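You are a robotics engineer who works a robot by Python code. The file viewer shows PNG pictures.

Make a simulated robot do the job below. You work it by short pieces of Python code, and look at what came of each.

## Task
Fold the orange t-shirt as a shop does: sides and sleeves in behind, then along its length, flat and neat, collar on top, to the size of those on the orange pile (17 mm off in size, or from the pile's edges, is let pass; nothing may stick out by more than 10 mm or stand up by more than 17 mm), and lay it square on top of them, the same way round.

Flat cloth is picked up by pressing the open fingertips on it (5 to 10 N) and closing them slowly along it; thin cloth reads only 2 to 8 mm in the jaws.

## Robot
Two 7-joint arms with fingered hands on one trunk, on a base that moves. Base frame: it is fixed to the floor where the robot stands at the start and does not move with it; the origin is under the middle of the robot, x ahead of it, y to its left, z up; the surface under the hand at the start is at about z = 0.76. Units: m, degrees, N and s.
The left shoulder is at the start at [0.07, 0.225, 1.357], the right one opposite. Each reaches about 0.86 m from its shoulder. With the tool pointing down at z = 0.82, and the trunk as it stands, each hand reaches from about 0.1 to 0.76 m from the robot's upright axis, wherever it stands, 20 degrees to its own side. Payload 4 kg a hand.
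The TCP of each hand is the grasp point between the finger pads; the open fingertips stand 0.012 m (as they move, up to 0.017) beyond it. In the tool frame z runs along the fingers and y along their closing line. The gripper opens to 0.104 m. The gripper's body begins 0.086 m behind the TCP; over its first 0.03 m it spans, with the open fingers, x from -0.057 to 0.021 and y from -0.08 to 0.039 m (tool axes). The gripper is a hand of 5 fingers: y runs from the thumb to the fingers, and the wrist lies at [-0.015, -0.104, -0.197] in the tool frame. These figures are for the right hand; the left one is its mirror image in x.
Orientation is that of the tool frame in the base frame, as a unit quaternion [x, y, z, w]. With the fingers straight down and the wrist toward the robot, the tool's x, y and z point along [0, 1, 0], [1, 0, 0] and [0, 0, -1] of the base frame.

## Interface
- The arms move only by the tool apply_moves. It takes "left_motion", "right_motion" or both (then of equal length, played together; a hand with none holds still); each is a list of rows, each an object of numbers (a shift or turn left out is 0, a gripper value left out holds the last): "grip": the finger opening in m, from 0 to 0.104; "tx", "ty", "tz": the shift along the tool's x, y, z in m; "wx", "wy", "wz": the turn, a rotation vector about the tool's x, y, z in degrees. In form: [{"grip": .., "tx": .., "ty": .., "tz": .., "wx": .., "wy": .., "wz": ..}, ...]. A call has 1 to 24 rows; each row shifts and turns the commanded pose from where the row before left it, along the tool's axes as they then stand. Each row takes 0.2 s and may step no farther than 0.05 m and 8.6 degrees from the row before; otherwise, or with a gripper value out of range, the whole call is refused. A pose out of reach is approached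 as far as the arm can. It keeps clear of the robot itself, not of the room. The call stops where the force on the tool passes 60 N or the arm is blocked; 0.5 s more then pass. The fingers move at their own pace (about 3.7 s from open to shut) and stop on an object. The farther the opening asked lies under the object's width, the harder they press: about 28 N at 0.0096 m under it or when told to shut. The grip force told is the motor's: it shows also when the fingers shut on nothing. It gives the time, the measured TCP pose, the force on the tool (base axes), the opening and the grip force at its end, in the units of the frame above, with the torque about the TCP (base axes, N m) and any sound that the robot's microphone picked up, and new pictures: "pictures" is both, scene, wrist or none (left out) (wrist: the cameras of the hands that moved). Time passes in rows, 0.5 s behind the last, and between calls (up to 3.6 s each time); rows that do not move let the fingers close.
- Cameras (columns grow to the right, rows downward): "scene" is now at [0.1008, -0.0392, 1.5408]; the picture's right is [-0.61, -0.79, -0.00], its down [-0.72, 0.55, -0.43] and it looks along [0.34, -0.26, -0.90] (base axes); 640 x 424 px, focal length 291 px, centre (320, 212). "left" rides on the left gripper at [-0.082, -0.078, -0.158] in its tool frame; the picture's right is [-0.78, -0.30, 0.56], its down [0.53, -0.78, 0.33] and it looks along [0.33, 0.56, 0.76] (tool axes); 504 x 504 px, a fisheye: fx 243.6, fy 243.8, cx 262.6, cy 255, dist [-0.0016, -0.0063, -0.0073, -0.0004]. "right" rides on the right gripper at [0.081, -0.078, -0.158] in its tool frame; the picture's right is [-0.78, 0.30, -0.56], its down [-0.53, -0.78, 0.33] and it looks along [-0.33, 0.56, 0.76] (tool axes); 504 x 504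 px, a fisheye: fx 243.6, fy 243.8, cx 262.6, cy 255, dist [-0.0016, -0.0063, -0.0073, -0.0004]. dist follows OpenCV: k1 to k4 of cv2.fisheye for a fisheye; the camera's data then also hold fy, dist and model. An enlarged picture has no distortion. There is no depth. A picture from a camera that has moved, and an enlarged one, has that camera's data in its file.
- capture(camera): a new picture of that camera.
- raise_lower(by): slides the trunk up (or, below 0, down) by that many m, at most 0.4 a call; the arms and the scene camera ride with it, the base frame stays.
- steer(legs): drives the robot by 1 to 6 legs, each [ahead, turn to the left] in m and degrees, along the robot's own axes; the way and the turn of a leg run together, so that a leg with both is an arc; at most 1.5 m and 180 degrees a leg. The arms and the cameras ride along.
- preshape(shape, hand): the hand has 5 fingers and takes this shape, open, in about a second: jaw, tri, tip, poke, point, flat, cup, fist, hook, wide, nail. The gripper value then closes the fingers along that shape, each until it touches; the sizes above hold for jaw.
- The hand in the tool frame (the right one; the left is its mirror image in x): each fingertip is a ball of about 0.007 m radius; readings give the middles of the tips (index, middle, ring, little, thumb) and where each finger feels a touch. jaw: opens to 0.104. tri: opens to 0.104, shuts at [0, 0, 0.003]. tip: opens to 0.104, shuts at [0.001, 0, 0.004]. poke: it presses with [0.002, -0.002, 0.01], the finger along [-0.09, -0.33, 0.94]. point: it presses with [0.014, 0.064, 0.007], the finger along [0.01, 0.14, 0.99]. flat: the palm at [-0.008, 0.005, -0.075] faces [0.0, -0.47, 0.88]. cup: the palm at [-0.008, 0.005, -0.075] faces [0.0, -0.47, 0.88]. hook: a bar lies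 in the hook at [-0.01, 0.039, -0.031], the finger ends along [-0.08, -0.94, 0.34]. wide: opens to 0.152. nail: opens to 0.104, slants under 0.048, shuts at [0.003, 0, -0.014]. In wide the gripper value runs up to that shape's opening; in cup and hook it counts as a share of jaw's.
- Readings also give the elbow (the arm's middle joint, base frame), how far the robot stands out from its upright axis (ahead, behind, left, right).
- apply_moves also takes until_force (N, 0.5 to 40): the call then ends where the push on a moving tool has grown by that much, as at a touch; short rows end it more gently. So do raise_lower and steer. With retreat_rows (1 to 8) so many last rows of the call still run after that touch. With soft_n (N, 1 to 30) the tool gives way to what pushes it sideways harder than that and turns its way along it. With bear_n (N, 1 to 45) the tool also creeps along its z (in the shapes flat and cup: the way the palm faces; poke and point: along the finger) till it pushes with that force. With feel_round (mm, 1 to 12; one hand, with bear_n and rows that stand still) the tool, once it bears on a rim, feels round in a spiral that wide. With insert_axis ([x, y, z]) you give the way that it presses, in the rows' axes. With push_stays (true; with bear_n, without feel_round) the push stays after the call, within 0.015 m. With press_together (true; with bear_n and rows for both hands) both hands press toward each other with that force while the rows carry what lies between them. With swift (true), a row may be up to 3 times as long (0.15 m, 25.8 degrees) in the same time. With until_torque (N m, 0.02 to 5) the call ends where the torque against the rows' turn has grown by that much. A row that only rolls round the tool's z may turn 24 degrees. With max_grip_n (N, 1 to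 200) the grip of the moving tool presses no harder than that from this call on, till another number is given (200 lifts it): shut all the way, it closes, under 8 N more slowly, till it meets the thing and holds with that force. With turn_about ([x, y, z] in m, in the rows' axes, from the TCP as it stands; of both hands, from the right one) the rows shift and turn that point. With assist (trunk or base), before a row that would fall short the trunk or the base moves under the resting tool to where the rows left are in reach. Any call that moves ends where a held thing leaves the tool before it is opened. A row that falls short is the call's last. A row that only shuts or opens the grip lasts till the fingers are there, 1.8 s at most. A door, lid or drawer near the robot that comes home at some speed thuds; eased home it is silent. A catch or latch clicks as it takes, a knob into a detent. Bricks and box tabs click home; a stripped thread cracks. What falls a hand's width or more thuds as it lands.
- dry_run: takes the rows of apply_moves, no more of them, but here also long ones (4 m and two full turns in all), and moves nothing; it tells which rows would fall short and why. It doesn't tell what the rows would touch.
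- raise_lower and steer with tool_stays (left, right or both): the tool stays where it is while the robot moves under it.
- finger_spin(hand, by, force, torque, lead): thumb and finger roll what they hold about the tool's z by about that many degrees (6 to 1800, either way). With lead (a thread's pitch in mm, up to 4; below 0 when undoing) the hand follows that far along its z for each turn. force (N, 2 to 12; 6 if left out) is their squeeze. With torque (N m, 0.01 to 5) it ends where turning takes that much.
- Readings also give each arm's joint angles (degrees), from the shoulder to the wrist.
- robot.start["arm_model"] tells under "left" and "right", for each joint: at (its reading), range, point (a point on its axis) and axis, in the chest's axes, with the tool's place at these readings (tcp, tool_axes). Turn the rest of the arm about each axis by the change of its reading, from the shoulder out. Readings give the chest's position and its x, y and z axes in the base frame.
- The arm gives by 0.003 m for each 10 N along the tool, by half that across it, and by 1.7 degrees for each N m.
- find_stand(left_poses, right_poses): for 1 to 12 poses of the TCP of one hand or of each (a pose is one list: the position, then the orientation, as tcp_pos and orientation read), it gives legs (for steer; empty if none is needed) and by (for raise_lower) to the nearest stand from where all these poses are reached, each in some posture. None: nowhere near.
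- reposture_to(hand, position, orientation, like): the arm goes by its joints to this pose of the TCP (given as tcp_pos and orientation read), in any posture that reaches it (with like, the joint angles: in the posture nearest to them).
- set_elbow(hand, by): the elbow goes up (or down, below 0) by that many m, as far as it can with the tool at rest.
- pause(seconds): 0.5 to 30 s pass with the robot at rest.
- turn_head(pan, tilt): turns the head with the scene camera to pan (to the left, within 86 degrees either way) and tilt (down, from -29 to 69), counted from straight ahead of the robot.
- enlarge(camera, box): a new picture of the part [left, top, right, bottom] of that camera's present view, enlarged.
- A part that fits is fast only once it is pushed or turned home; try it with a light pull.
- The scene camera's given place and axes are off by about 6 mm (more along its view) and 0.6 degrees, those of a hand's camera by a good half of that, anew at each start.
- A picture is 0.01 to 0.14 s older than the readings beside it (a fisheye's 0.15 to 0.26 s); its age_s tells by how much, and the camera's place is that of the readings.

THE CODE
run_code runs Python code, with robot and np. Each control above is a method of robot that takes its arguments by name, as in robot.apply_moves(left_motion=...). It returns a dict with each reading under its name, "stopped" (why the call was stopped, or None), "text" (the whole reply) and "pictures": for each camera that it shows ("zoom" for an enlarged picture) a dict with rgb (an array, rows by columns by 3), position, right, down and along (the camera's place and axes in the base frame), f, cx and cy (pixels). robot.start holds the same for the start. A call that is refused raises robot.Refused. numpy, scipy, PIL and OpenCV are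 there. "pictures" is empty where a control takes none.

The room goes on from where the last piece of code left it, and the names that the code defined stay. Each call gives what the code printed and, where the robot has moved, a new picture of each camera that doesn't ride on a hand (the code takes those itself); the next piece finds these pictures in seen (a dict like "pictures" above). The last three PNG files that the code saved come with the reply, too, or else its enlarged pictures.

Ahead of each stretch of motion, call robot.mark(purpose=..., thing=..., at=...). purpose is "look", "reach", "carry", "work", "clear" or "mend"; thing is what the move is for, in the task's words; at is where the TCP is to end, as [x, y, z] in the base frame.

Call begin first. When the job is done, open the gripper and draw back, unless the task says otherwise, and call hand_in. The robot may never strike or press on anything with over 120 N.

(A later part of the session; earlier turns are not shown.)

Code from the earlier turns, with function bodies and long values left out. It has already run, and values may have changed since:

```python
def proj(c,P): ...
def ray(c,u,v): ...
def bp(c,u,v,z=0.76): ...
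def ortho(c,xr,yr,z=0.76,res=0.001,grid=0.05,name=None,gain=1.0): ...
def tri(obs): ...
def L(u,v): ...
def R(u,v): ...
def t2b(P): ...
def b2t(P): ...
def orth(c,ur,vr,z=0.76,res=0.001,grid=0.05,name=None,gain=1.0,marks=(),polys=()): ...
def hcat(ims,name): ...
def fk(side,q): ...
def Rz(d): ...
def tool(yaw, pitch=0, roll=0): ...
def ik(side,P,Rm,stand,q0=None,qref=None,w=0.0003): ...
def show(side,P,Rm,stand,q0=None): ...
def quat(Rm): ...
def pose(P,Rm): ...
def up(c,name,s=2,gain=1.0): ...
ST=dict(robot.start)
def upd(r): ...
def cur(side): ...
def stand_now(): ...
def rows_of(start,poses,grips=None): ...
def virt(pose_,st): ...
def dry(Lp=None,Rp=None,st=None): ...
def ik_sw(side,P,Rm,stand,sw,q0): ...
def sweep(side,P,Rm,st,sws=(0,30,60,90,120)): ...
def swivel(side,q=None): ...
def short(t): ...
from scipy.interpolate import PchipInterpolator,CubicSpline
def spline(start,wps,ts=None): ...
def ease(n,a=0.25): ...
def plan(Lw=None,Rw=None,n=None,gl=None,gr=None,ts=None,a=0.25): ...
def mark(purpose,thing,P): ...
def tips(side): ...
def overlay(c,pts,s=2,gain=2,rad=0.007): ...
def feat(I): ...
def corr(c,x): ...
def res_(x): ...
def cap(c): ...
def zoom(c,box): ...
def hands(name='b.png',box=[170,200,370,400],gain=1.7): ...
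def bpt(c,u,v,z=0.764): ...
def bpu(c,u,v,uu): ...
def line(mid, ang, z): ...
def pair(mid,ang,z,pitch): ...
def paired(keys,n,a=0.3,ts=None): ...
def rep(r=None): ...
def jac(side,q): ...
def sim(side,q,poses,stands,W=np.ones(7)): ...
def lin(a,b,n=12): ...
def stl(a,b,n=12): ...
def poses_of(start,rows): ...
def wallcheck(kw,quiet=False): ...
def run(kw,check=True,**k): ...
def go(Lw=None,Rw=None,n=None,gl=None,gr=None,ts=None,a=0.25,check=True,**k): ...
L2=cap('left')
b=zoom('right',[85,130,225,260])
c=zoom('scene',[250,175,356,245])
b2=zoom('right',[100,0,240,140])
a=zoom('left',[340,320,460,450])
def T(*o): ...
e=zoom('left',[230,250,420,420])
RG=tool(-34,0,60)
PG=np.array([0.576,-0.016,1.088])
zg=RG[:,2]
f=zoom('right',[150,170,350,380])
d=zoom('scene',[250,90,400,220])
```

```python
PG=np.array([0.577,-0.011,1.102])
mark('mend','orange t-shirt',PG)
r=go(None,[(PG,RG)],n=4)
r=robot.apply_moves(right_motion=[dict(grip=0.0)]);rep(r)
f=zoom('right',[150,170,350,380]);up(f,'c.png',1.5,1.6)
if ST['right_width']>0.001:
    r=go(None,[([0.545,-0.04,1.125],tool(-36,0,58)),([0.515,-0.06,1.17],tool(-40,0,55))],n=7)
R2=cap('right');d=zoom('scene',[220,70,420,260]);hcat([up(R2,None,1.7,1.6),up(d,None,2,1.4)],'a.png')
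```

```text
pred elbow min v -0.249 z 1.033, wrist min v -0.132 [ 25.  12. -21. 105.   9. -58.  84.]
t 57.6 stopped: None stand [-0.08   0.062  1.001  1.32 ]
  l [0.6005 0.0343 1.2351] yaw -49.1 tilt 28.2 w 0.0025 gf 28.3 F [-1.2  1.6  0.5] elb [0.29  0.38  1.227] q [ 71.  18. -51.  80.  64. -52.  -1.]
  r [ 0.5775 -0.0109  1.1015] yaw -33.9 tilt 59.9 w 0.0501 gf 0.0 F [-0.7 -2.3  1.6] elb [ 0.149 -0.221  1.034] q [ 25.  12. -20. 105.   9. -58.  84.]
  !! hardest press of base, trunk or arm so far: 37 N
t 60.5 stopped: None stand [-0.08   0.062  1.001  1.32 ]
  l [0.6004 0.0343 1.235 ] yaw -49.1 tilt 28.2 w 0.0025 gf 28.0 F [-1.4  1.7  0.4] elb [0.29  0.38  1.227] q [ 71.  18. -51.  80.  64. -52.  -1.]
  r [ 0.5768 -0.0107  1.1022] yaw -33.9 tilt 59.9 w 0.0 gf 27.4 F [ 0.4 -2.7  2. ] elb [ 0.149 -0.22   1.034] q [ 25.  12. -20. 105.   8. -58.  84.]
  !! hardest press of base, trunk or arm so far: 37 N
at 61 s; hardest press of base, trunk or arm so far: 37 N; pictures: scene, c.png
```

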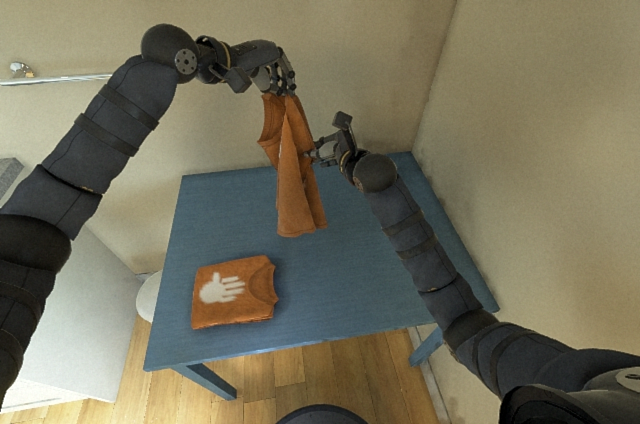

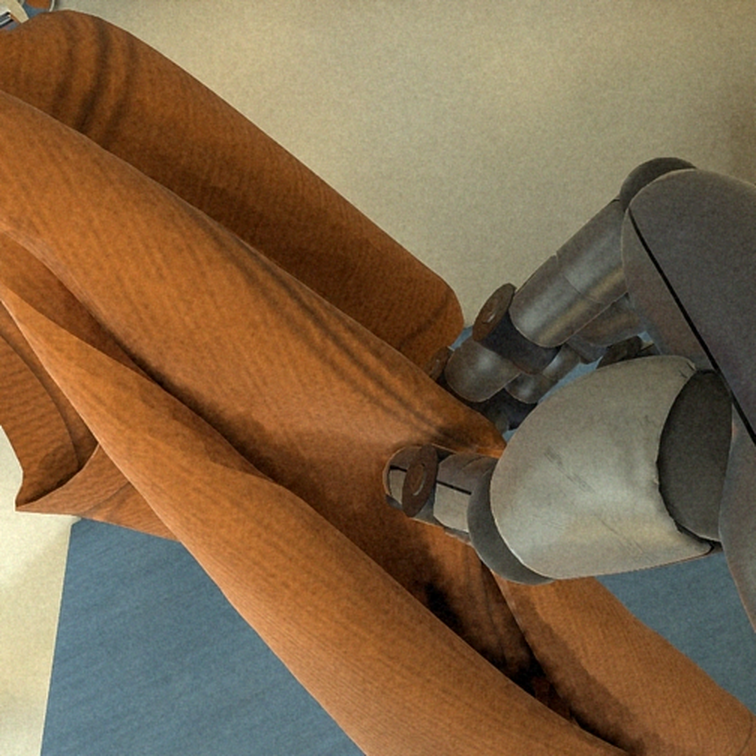

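```python
print(ST['right_fingertips'])
mark('mend','orange t-shirt',[0.52,-0.055,1.17])
r=go(None,[([0.545,-0.04,1.125],tool(-36,0,58)),([0.52,-0.055,1.17],tool(-40,0,55))],n=7)
R2=cap('right');d=zoom('scene',[220,70,420,260]);hcat([up(R2,None,1.7,1.6),up(d,None,2,1.4)],'a.png');up(d,'b.png',2,1.4);up(R2,'c.png',2,1.6)
```

```text
[[0.0059, 0.005, 0.0055], [-0.0101, 0.0051, 0.0039], [-0.0271, -0.0004, 0.0003], [-0.0425, 0.0011, -0.0117], [0.0014, -0.0111, 0.0036]]
  pred elbow min v -0.243 z 1.032, wrist min v -0.122 [ 27.  15. -18. 123.   7. -82.  87.]
t 63.0 stopped: None stand [-0.08   0.062  1.001  1.32 ]
  l [0.6003 0.0343 1.2353] yaw -49.1 tilt 28.2 w 0.0025 gf 27.6 F [-0.7  1.7  0.7] elb [0.29  0.38  1.227] q [ 71.  18. -51.  80.  64. -52.  -1.]
  r [ 0.5203 -0.055   1.1697] yaw -40.2 tilt 54.9 w 0.0 gf 27.7 F [ 1.  -0.2 -0.5] elb [ 0.158 -0.24   1.044] q [ 27.  15. -18. 122.   7. -82.  87.]
  !! hardest press of base, trunk or arm so far: 37 N
at 63 s; hardest press of base, trunk or arm so far: 37 N; pictures: scene, b.png, c.png
```

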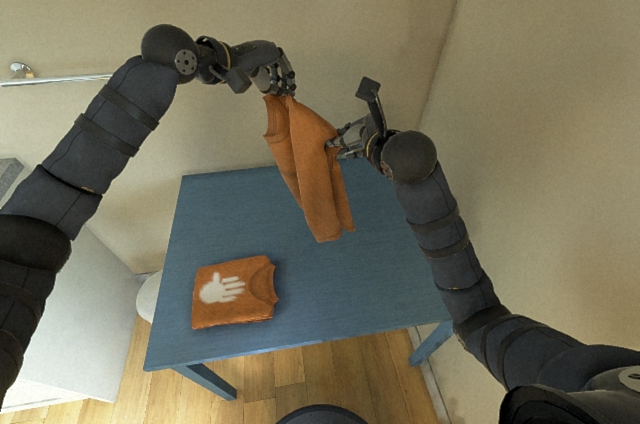

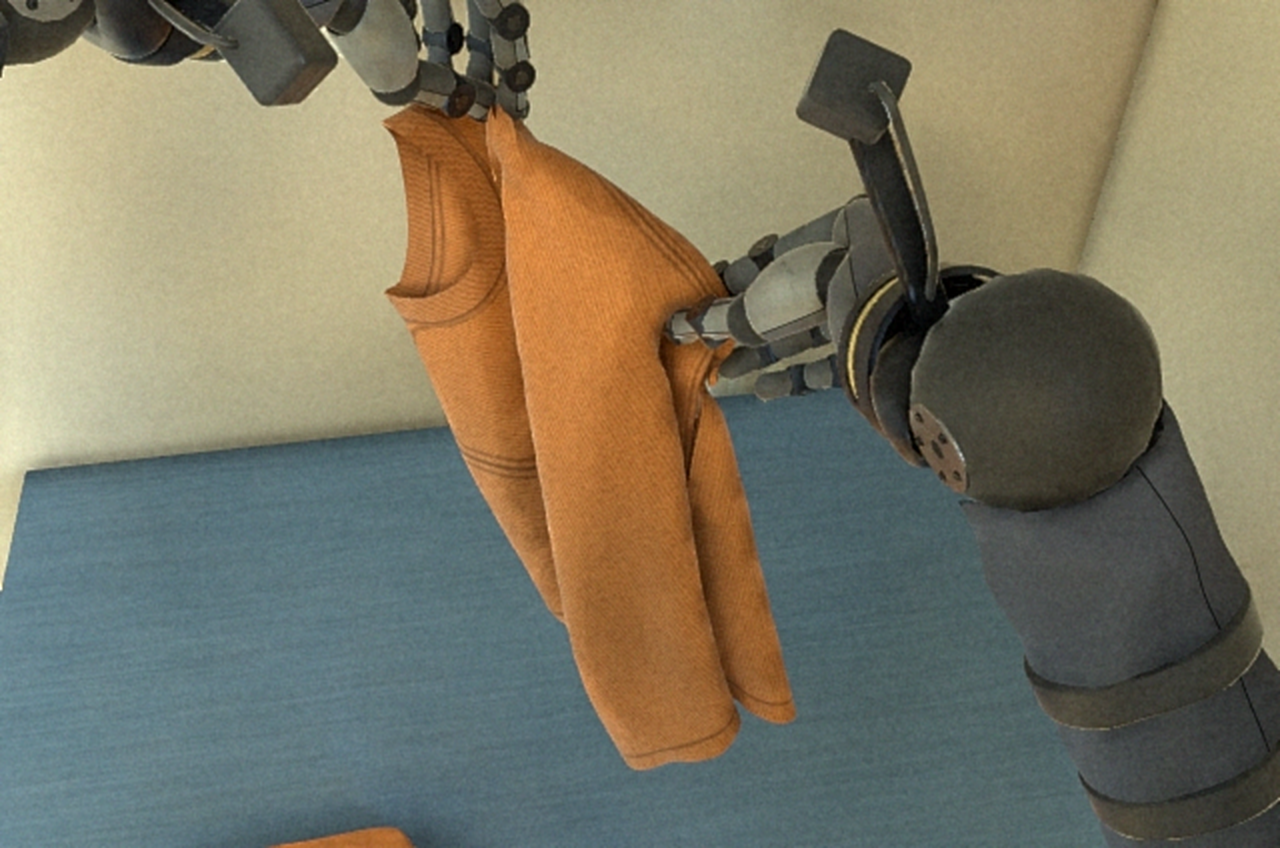

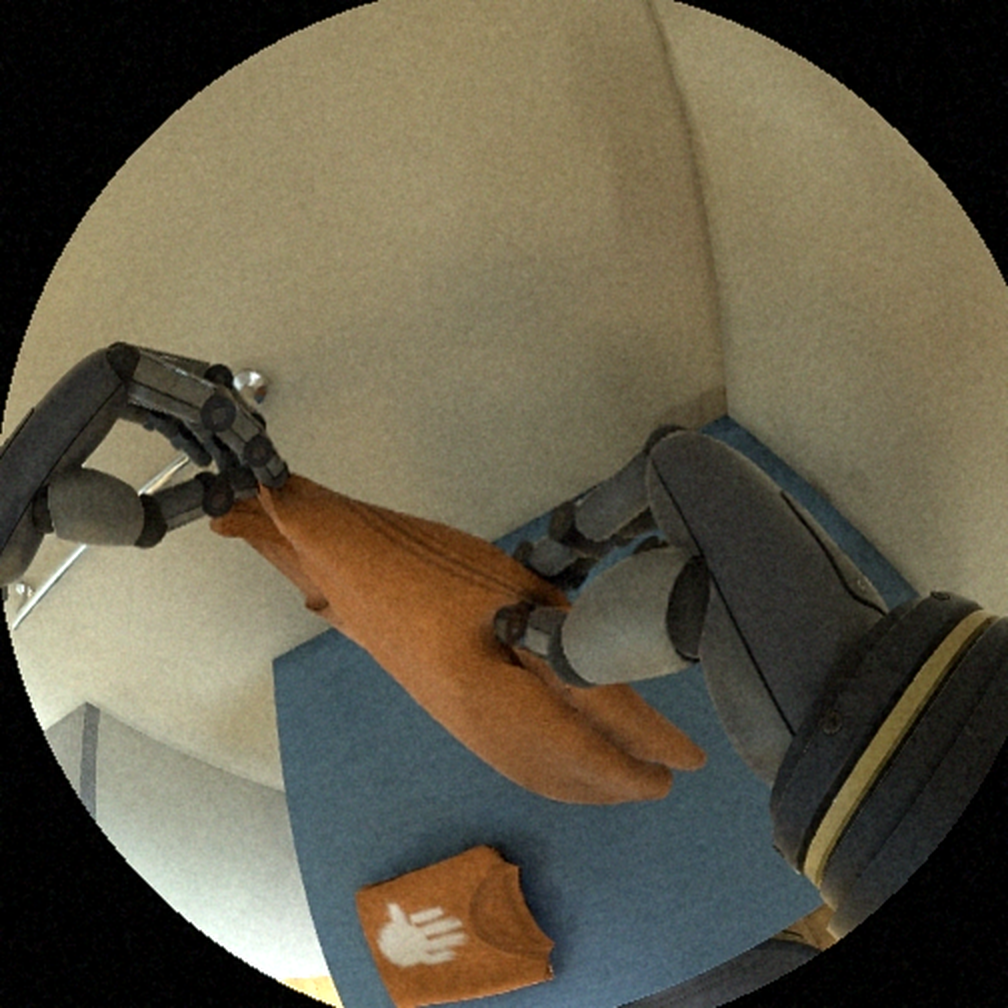

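```python
def pair2(Rp,ang,dz,rl,yl,pl,yr,dist=0.134):
    h=np.sqrt(dist**2-dz**2);d=np.array([np.sin(np.radians(ang))*h,np.cos(np.radians(ang))*h,dz])
    return (np.array(Rp)+d,tool(yl,pl)),(np.array(Rp),tool(yr,0,rl))
def keyed(keys,fn,n,a=0.3,ts=None):
    K=np.array(keys,float)
    if ts is None:
        d=np.linalg.norm(np.diff(K[:,:3],axis=0),axis=1);ts=np.r_[0,np.cumsum(d)]/d.sum()
    f=PchipInterpolator(ts,K);ps=[fn(k) for k in f(np.minimum(ease(n,a),1))]
    return dict(left_motion=rows_of(cur('left'),[x[0] for x in ps]),right_motion=rows_of(cur('right'),[x[1] for x in ps]))
fn=lambda k:pair2(k[:3],*k[3:])
print(np.linalg.norm(cur('left')[0]-cur('right')[0]))
k0=(0.5203,-0.055,1.1697,41.9,0.0656,55,-49.1,28.2,-40.2,0.1367)
k1=(0.475,-0.245,1.13,22,0.065,38,-45,25,-24,0.132)
kw=keyed([k0,(0.495,-0.16,1.16,31,0.065,46,-47,27,-32,0.134),k1],fn,12,0.45)
mark('mend','orange t-shirt',[0.555,-0.05,0.86])
r=run(kw)
R2=cap('right');d=zoom('scene',[280,70,480,280]);up(d,'b.png',2,1.4);L2=cap('left');hcat([up(L2,None,1.6,1.5),up(R2,None,1.6,1.5)],'c.png')
```

```text
0.13663678128527473
  pred elbow min v -0.383 z 1.044, wrist min v -0.324 [ 16.  42.   7. 116.  50. -78.  54.]
Traceback (most recent call last):
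  File "code41", line 17, in <module>
    r=run(kw)
  File "code32", line 17, in run
    if not wallcheck(kw):raise RuntimeError('wall')
                         ^^^^^^^^^^^^^^^^^^^^^^^^^^
RuntimeError: wall
at 63 s; hardest press of base, trunk or arm so far: 37 N; pictures: scene
```

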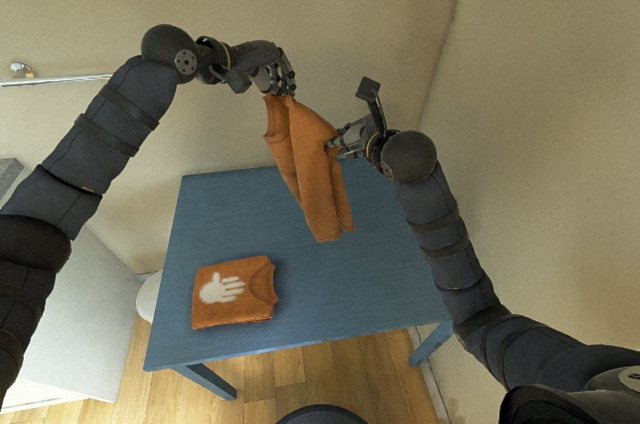

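```python
print(swivel('right'))
k1=(0.475,-0.205,1.13,25,0.065,38,-45,25,-28,0.132)
kw=keyed([k0,(0.495,-0.14,1.16,32,0.065,46,-47,27,-34,0.134),k1],fn,11,0.45)
r=run(kw)
R2=cap('right');d=zoom('scene',[280,70,480,280]);up(d,'b.png',2,1.4);L2=cap('left');hcat([up(L2,None,1.6,1.5),up(R2,None,1.6,1.5)],'c.png')
```

```text
21.449960365472975
  pred elbow min v -0.363 z 1.044, wrist min v -0.274 [ 18.  38.   1. 122.  40. -82.  63.]
t 68.7 stopped: None stand [-0.08   0.062  1.001  1.32 ]
  l [ 0.5237 -0.1012  1.1954] yaw -45.0 tilt 25.1 w 0.0025 gf 27.7 F [-0.4  2.5  0.1] elb [0.295 0.296 1.203] q [ 67.   3. -59.  87.  37. -59.  26.]
  r [ 0.4754 -0.2049  1.129 ] yaw -27.9 tilt 38.1 w 0.0 gf 28.1 F [ 1.6 -0.2  1.5] elb [ 0.096 -0.362  1.079] q [ 18.  38.   1. 122.  40. -82.  63.]
  !! hardest press of base, trunk or arm so far: 37 N
at 70 s; hardest press of base, trunk or arm so far: 37 N; pictures: scene, b.png, c.png
```

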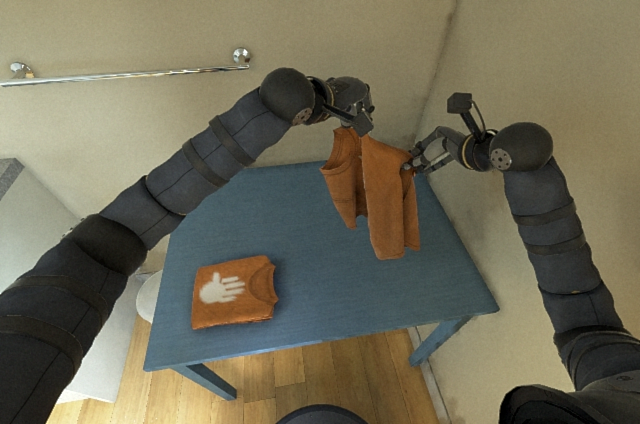

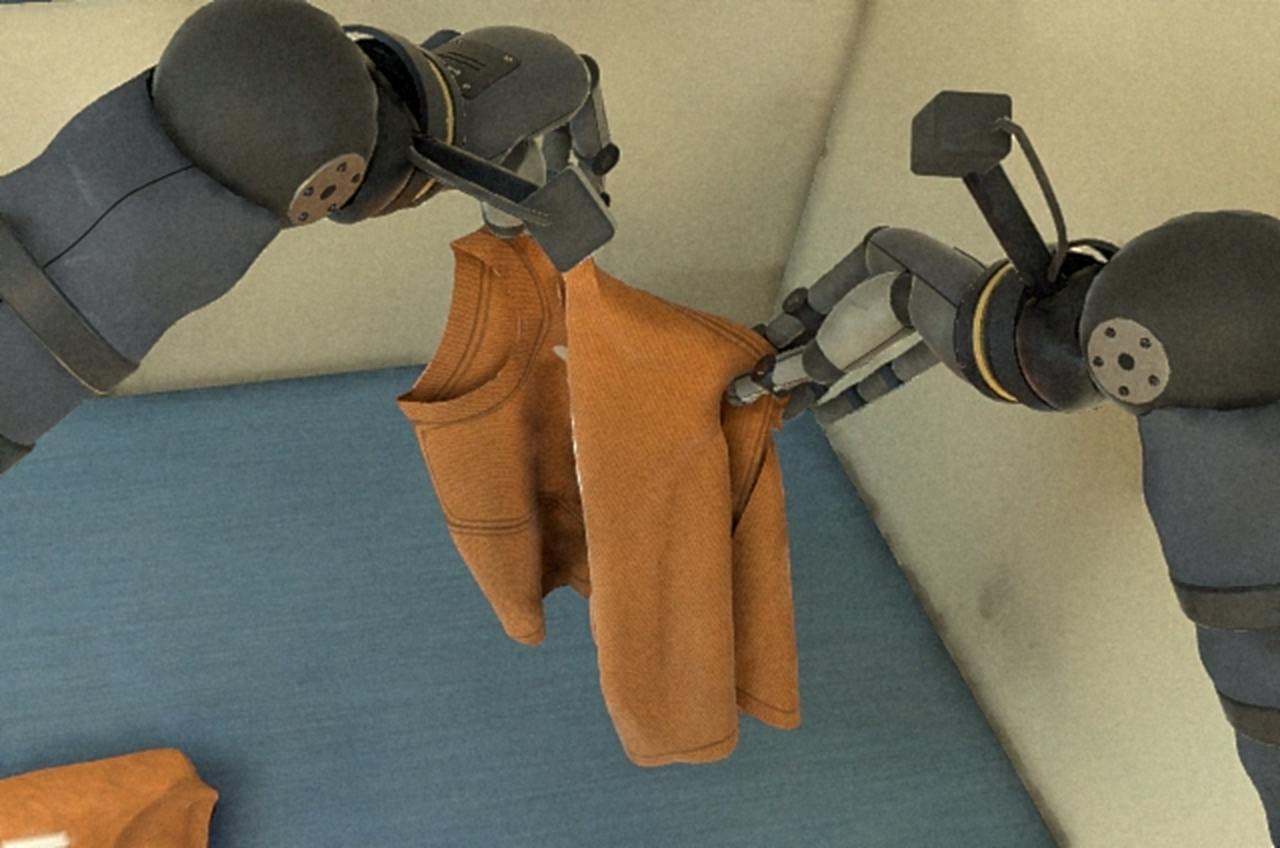

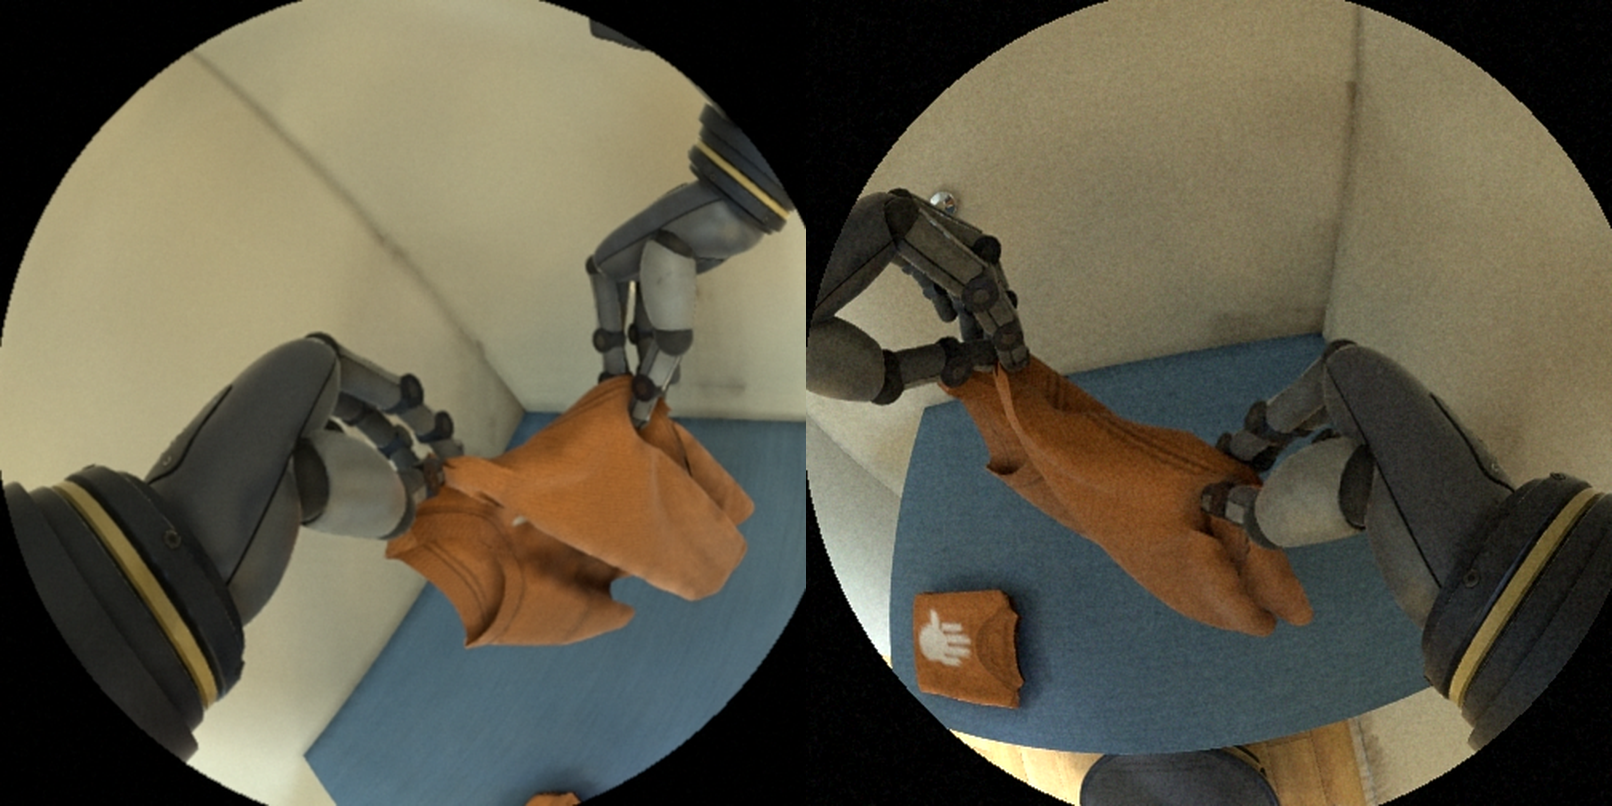

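```python
kw=keyed([k1,(0.485,-0.183,1.05,25,0.06,34,-45,21,-28,0.132),(0.525,-0.098,0.945,25,0.05,27,-45,15,-27,0.132),(0.565,-0.012,0.875,25,0.04,20,-45,10,-26,0.132)],fn,15,0.3)
r=run(kw)
R2=cap('right');d=zoom('scene',[250,150,450,310]);up(d,'b.png',2,1.4);L2=cap('left');hcat([up(L2,None,1.6,1.5),up(R2,None,1.6,1.5)],'c.png')
```

```text
pred elbow min v -0.362 z 1.029, wrist min v -0.273 [ 28.   6. -31.  76.  -4. -62.  66.]
t 73.2 stopped: None stand [-0.08   0.062  1.001  1.32 ]
  l [0.6174 0.1021 0.9142] yaw -44.9 tilt 9.8 w 0.0025 gf 28.4 F [0.7 1.1 0.9] elb [0.261 0.353 1.149] q [ 57.  14. -65.  50.  72. -36. -23.]
  r [ 0.5645 -0.0115  0.8759] yaw -26.4 tilt 20.3 w 0.0 gf 28.0 F [ 0.7 -1.2  1.9] elb [ 0.174 -0.208  1.046] q [ 31.  11. -39.  76.   0. -62.  73.]
  !! hardest press of base, trunk or arm so far: 37 N
at 74 s; hardest press of base, trunk or arm so far: 37 N; pictures: scene, b.png, c.png
```

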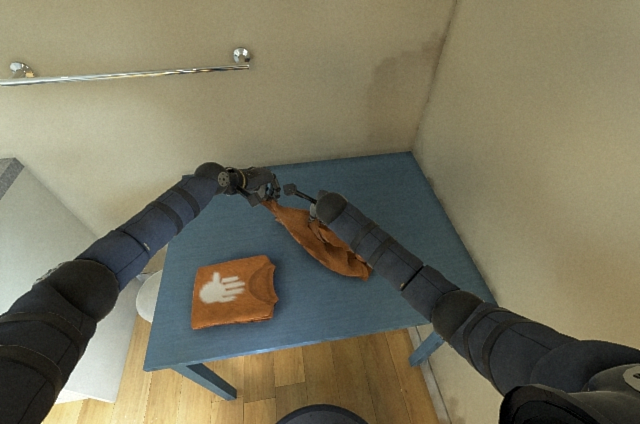

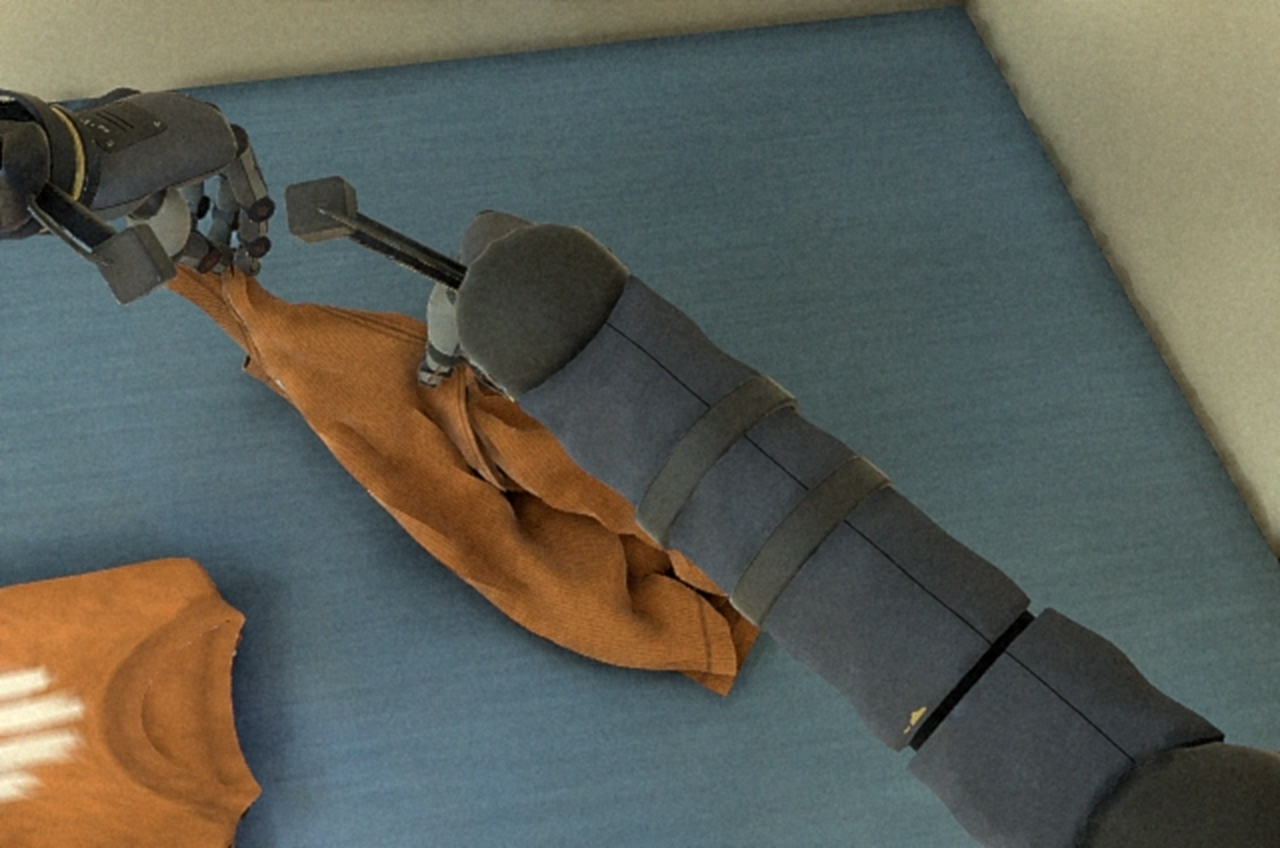

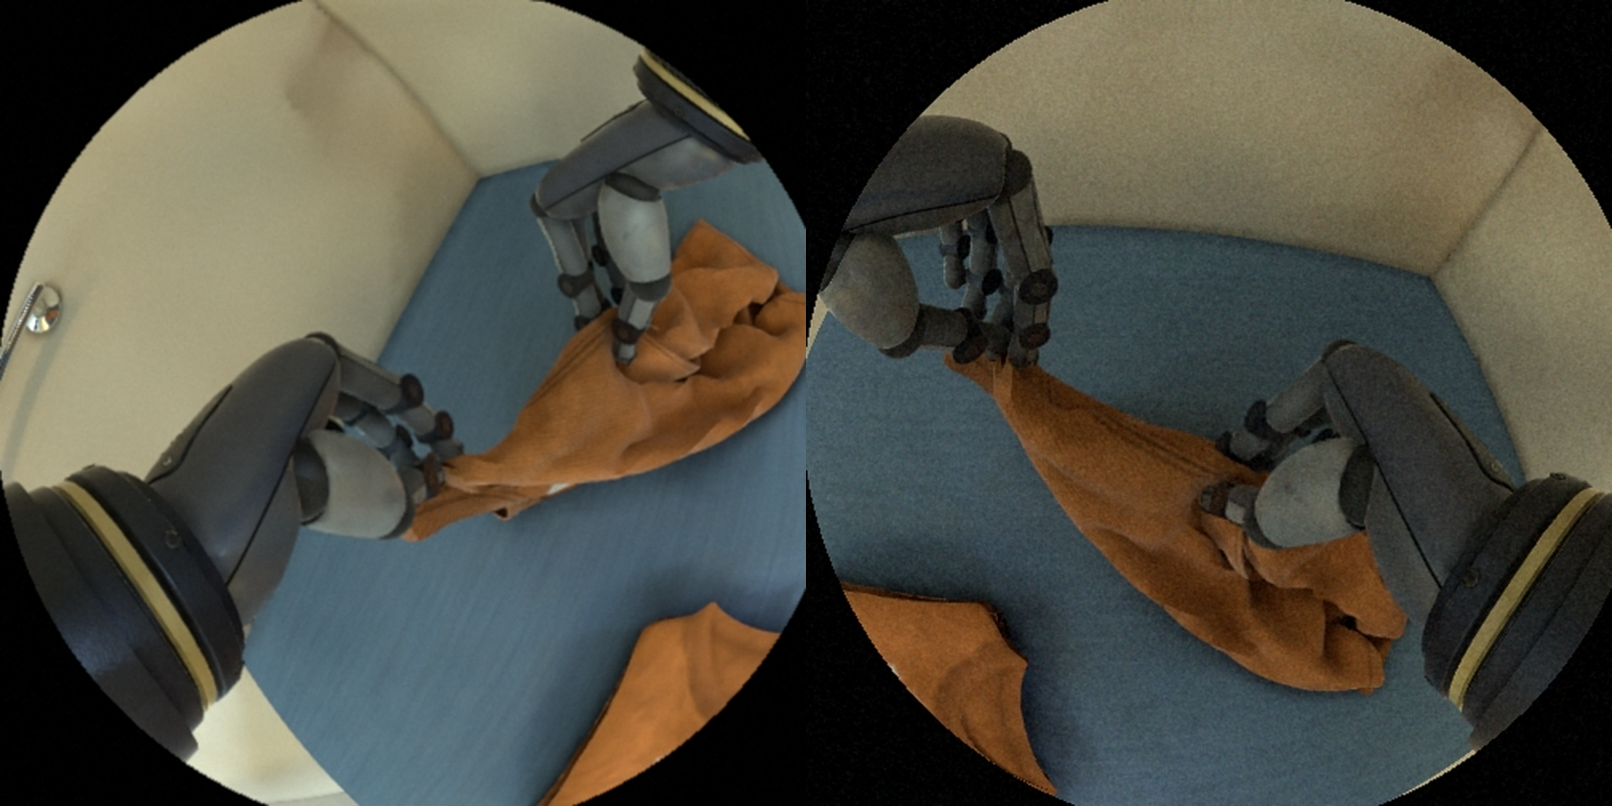

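```python
a=zoom('left',[400,125,504,250]);up(a,'a.png',2,1.4)
b=zoom('right',[245,320,390,445]);up(b,'b.png',2,1.8)
c=zoom('scene',[295,220,401,290]);up(c,'c.png',2,1.5)
```

```text
at 74 s; hardest press of base, trunk or arm so far: 37 N; pictures: a.png, b.png, c.png
```

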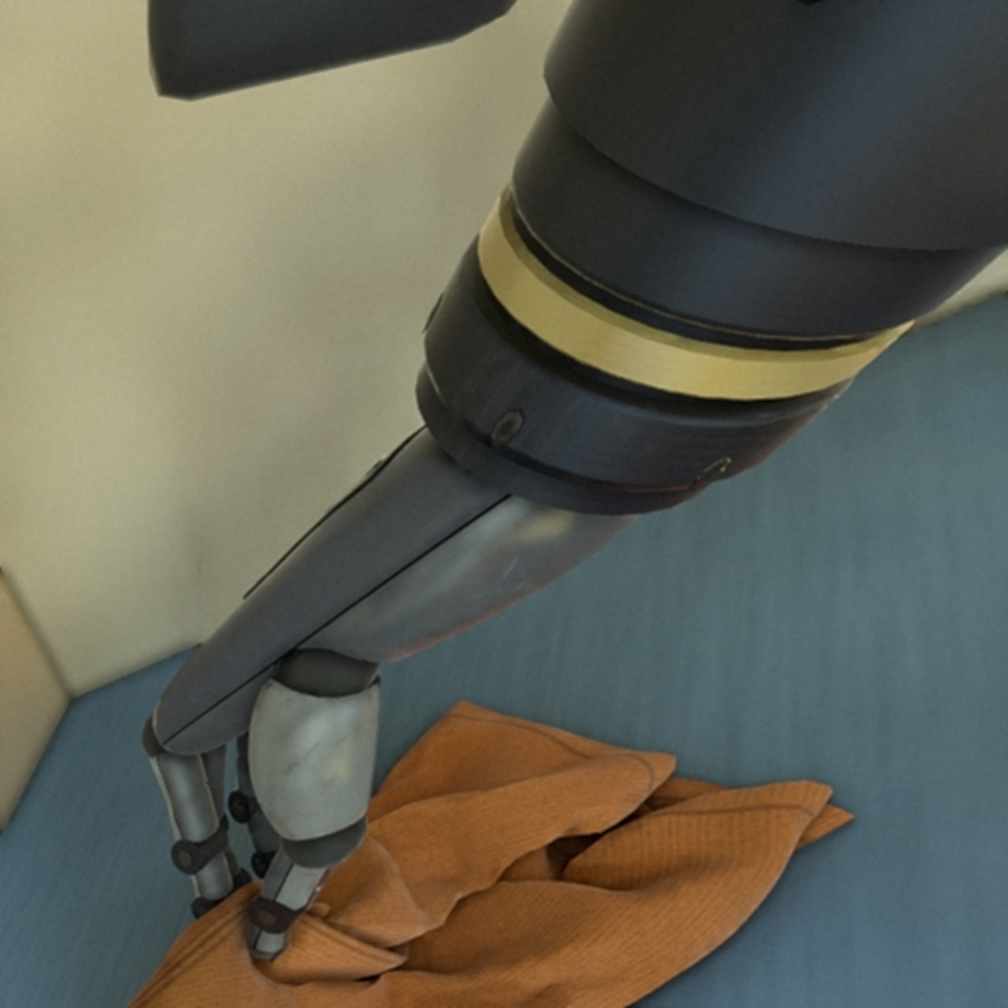

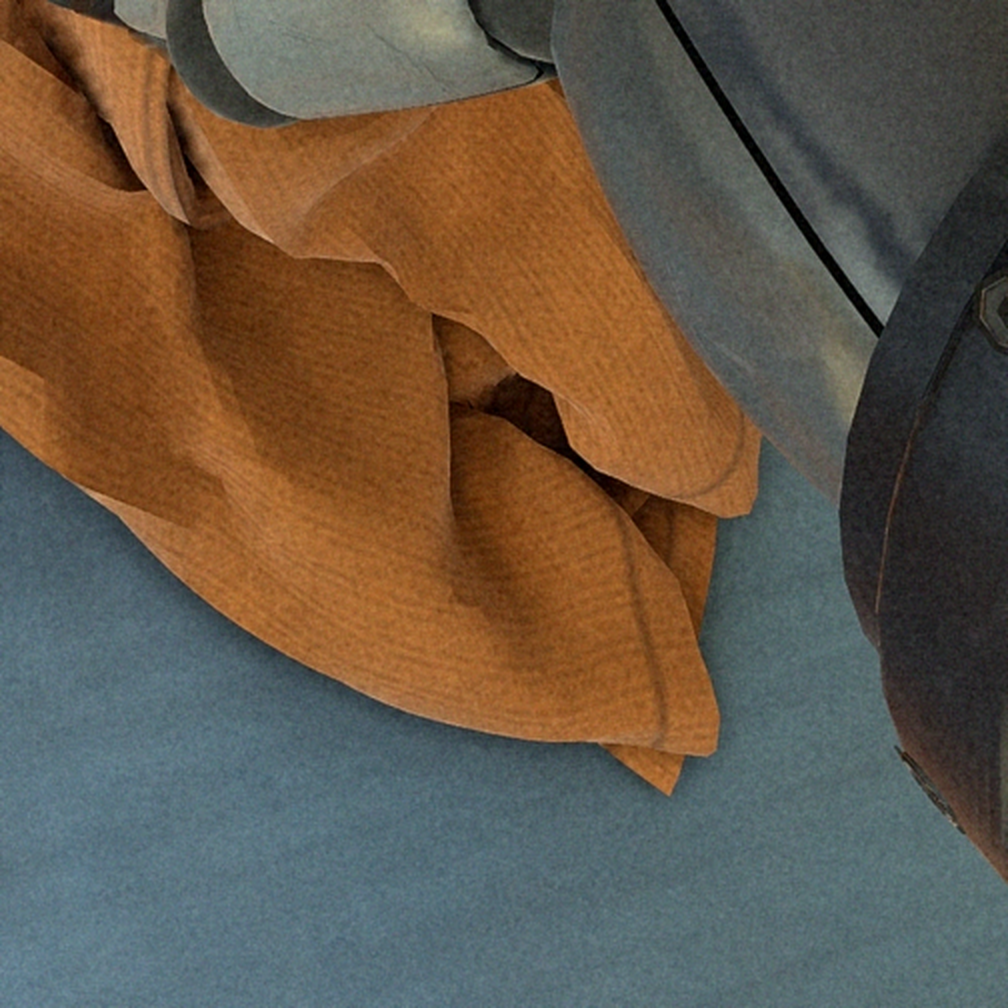

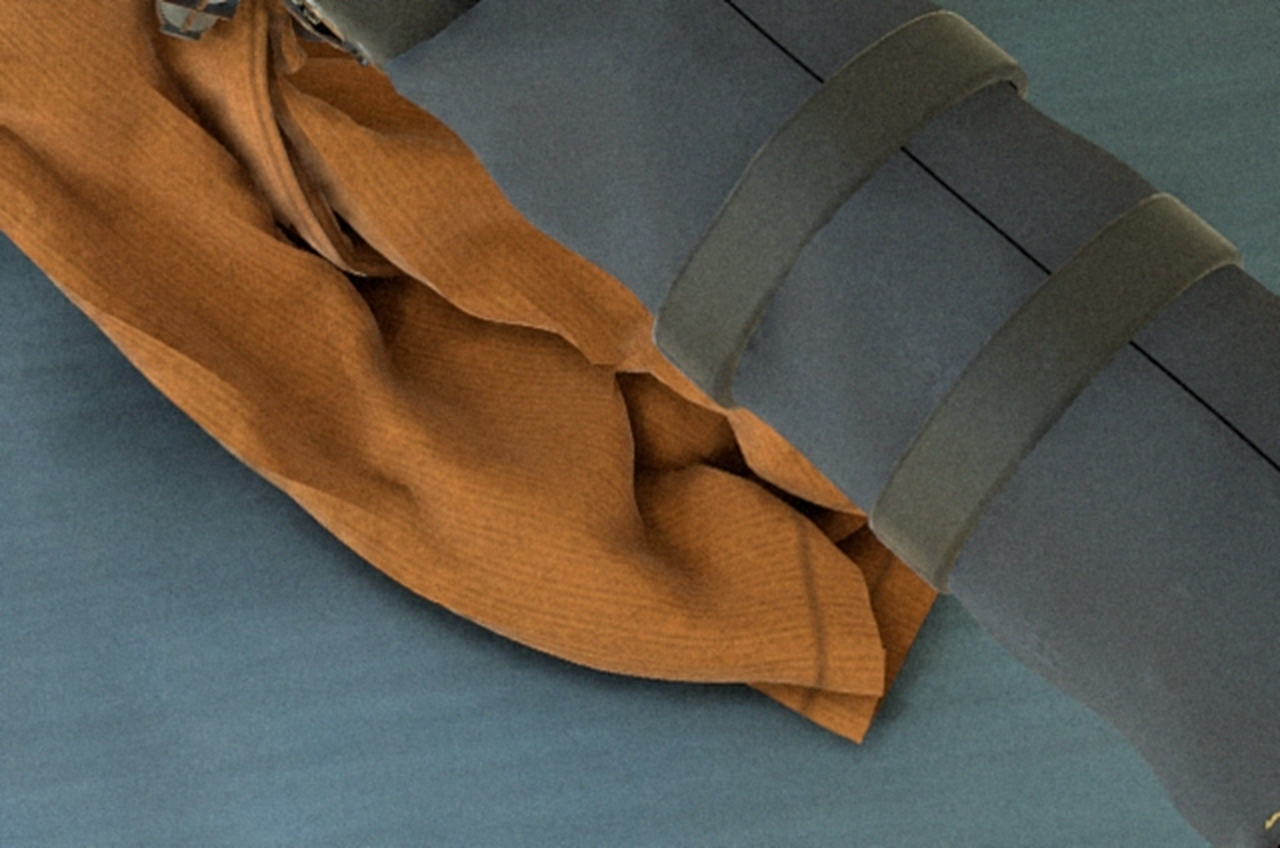

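```python
print('cornerB',T((c,861/2,742/2),(b,670/2,796/2),(a,854/2,817/2)))
print('front crest',T((c,884/2,695/2),(b,716/2,753/2),(a,832/2,790/2)))
print('front flap hem',T((c,865/2,572/2),(b,682/2,582/2)))
print('back crest',T((b,750/2,514/2),(a,675/2,760/2)))
print('mouth',T((c,825/2,520/2),(b,630/2,505/2),(a,648/2,803/2)))
print('far fold',bpt(a,461/2,701/2,0.77))
```

```text
cornerB (array([ 0.3955, -0.1412,  0.7615]), np.float64(0.363), [[-1.2, 2.0], [-2.4, -1.4], [0.2, -2.1]])
front crest (array([ 0.4027, -0.1483,  0.7706]), np.float64(0.36), [[0.3, 0.7], [-4.2, -0.1], [0.2, -2.1]])
front flap hem (array([ 0.4325, -0.1506,  0.7764]), np.float64(0.342), [[-0.0, -0.1], [-0.1, 0.0]])
back crest (array([ 0.4383, -0.1866,  0.7601]), np.float64(0.373), [[-1.4, -2.0], [1.5, -0.6]])
mouth (array([ 0.448 , -0.1445,  0.776 ]), np.float64(0.33), [[-0.6, 0.0], [1.7, -0.5], [0.1, 0.7]])
far fold [ 0.5237 -0.2549  0.77  ]
at 74 s; hardest press of base, trunk or arm so far: 37 N; pictures: none, as the robot has not moved
```

```python
mark('mend','orange t-shirt',[0.43,-0.14,0.79])
r=robot.apply_moves(right_motion=[dict(grip=0.03)]);rep(r)
r=go(None,[([0.545,-0.04,0.905],tool(-24,0,16)),([0.47,-0.12,0.88],tool(-18,0,6)),([0.43,-0.15,0.83],tool(-15,0,0))],gr=0.03,n=10)
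R2=cap('right');b=zoom('right',[150,190,340,400]);up(b,'b.png',2,1.8)
c=zoom('scene',[270,190,400,290]);up(c,'c.png',2,1.5)
a=zoom('left',[380,130,504,280]);up(a,'a.png',2,1.4)
```

```text
t 75.0 stopped: None stand [-0.08   0.062  1.001  1.32 ]
  l [0.6176 0.1025 0.9142] yaw -44.9 tilt 9.8 w 0.0025 gf 28.0 F [0.6 1.2 0.8] elb [0.261 0.353 1.149] q [ 57.  14. -65.  50.  72. -36. -23.]
  r [ 0.5646 -0.0115  0.8757] yaw -26.4 tilt 20.3 w 0.0302 gf 0.1 F [ 0.4 -1.2  1.5] elb [ 0.174 -0.208  1.046] q [ 31.  11. -39.  76.   0. -62.  73.]
  !! hardest press of base, trunk or arm so far: 37 N
  pred elbow min v -0.331 z 1.047, wrist min v -0.138 [ 15.  34. -41. 100.   3. -69.  62.]
t 77.5 stopped: None stand [-0.08   0.062  1.001  1.32 ]
  l [0.6175 0.1024 0.9142] yaw -44.9 tilt 9.8 w 0.0025 gf 27.9 F [0.6 1.8 0.8] elb [0.261 0.353 1.149] q [ 57.  14. -65.  50.  72. -36. -23.]
  r [ 0.4304 -0.1512  0.8312] yaw -14.6 tilt 0.4 w 0.03 gf 0.1 F [0.4 0.3 1.9] elb [ 0.083 -0.33   1.05 ] q [ 15.  33. -41. 100.   3. -69.  61.]
  !! hardest press of base, trunk or arm so far: 37 N
at 77 s; hardest press of base, trunk or arm so far: 37 N; pictures: scene, b.png, c.png, a.png
```

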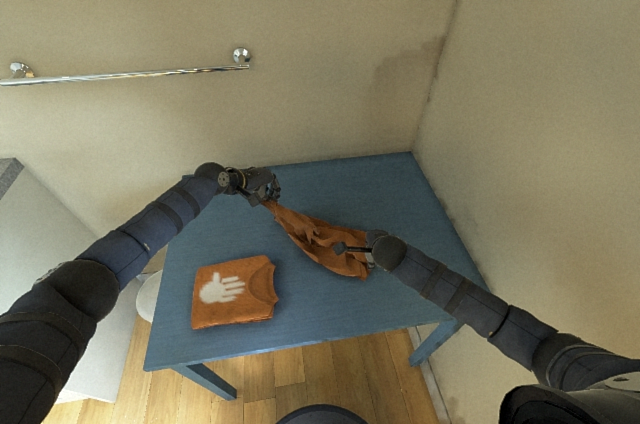

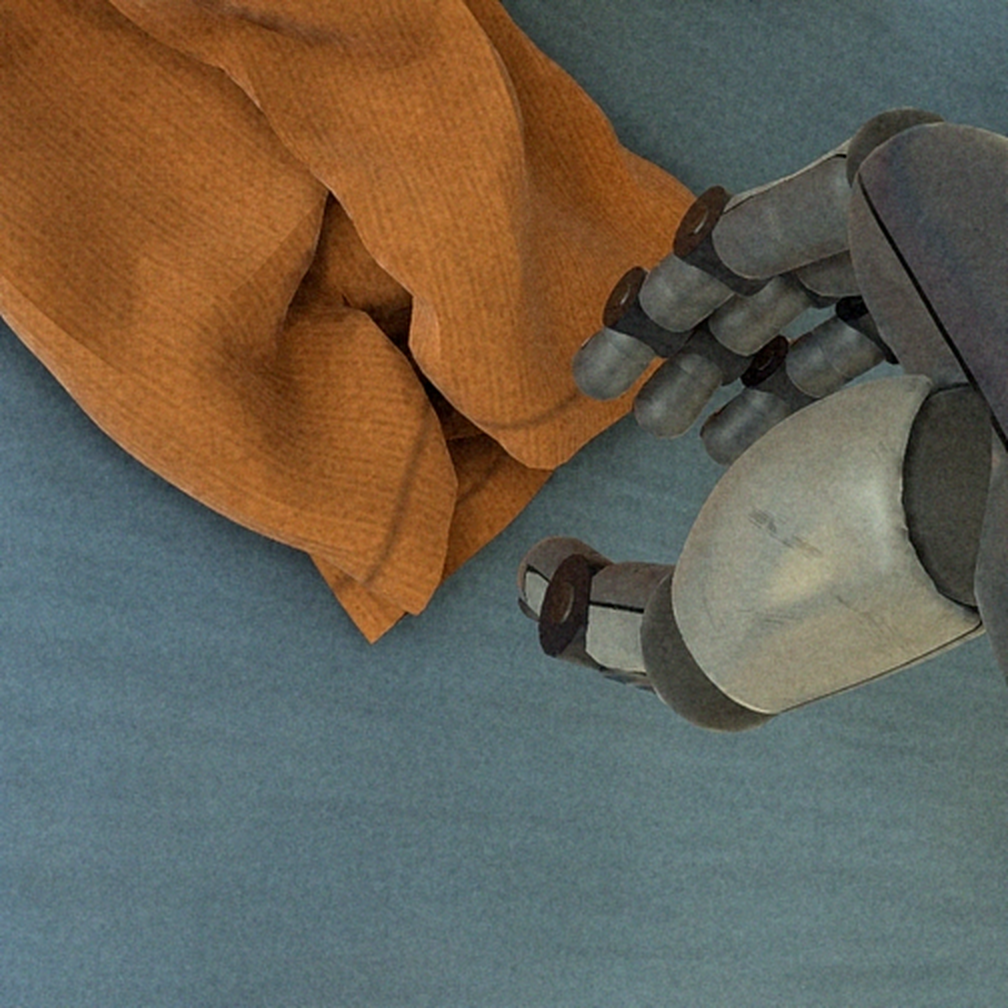

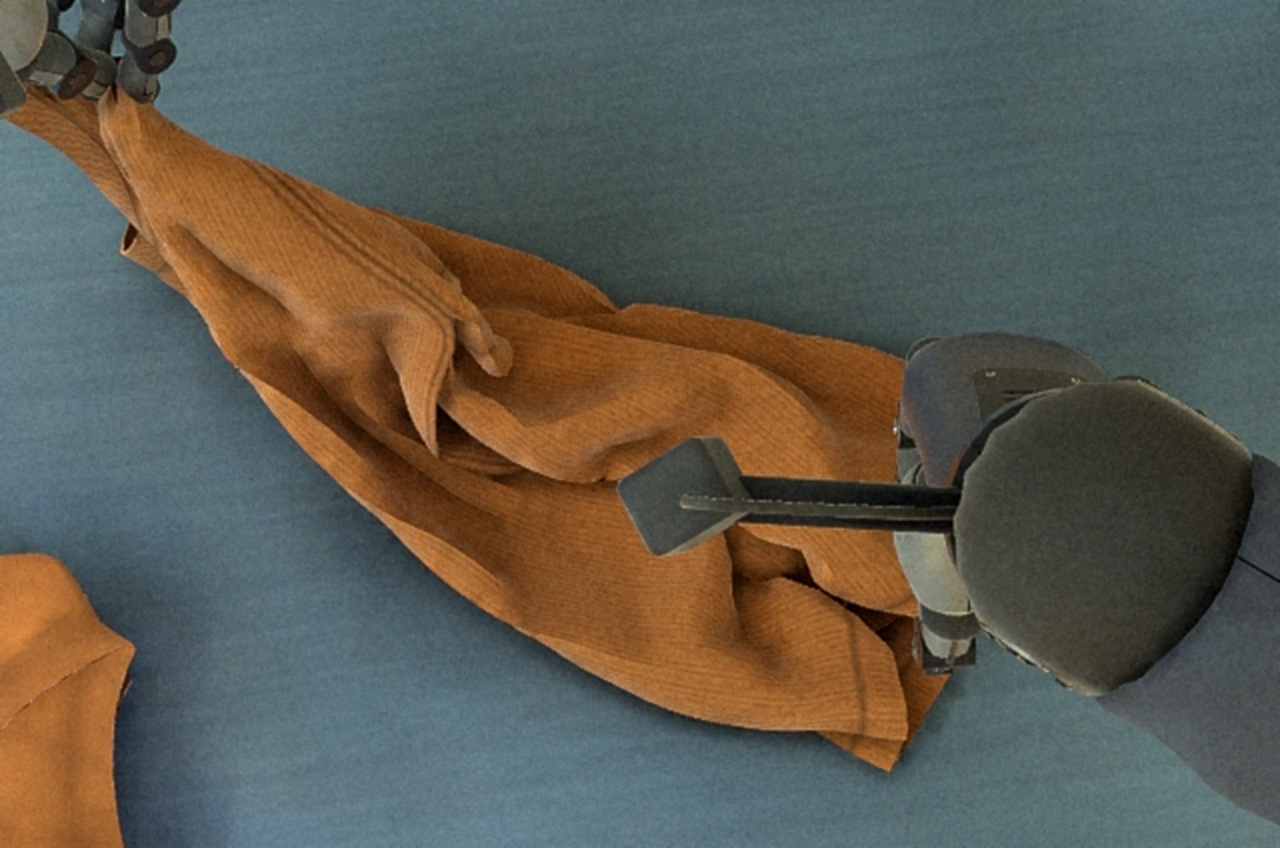

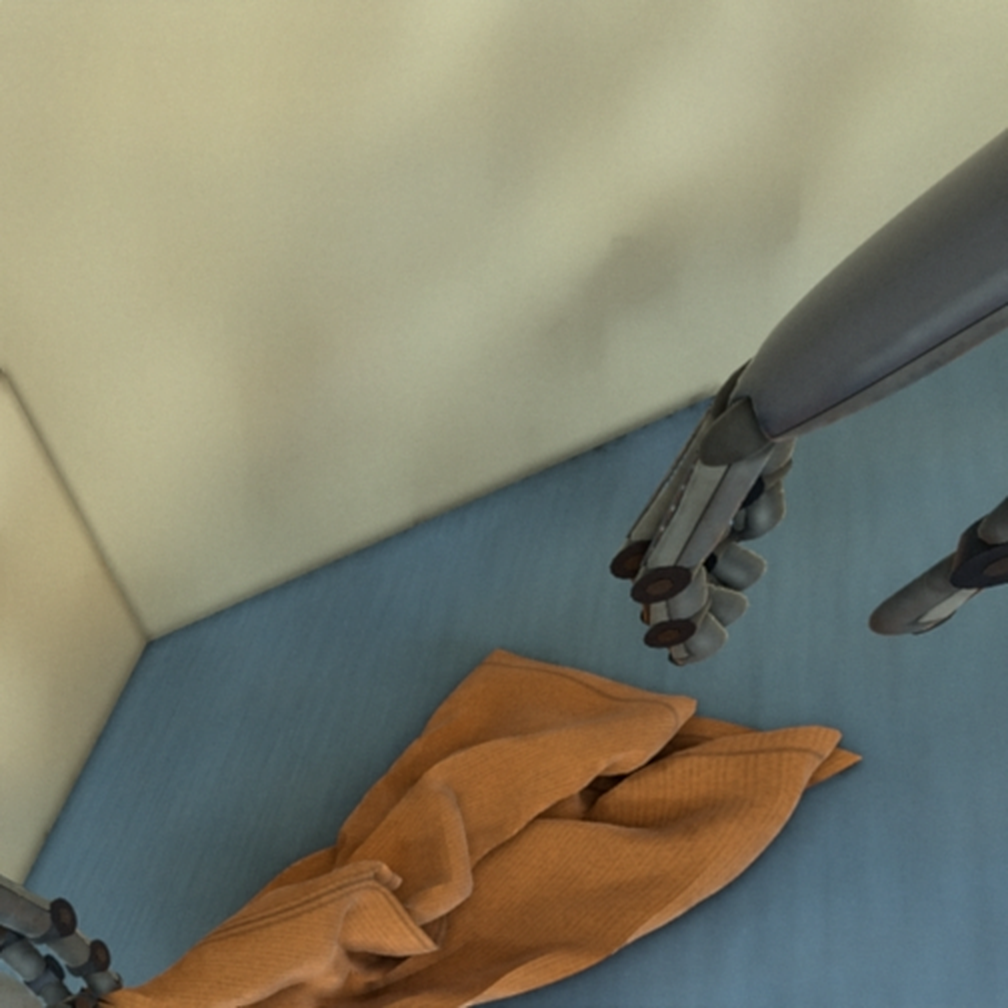

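```python
b=zoom('right',[195,240,285,335]);up(b,'b.png',2,2.2)
I=orth(zoom('right',[150,190,340,400]),(0.37,0.55),(-0.27,-0.05),z=0.772,res=0.0002,grid=0.02,gain=2,marks=tips('right'),name='a.png')
```

```text
at 77 s; hardest press of base, trunk or arm so far: 37 N; pictures: b.png, a.png
```

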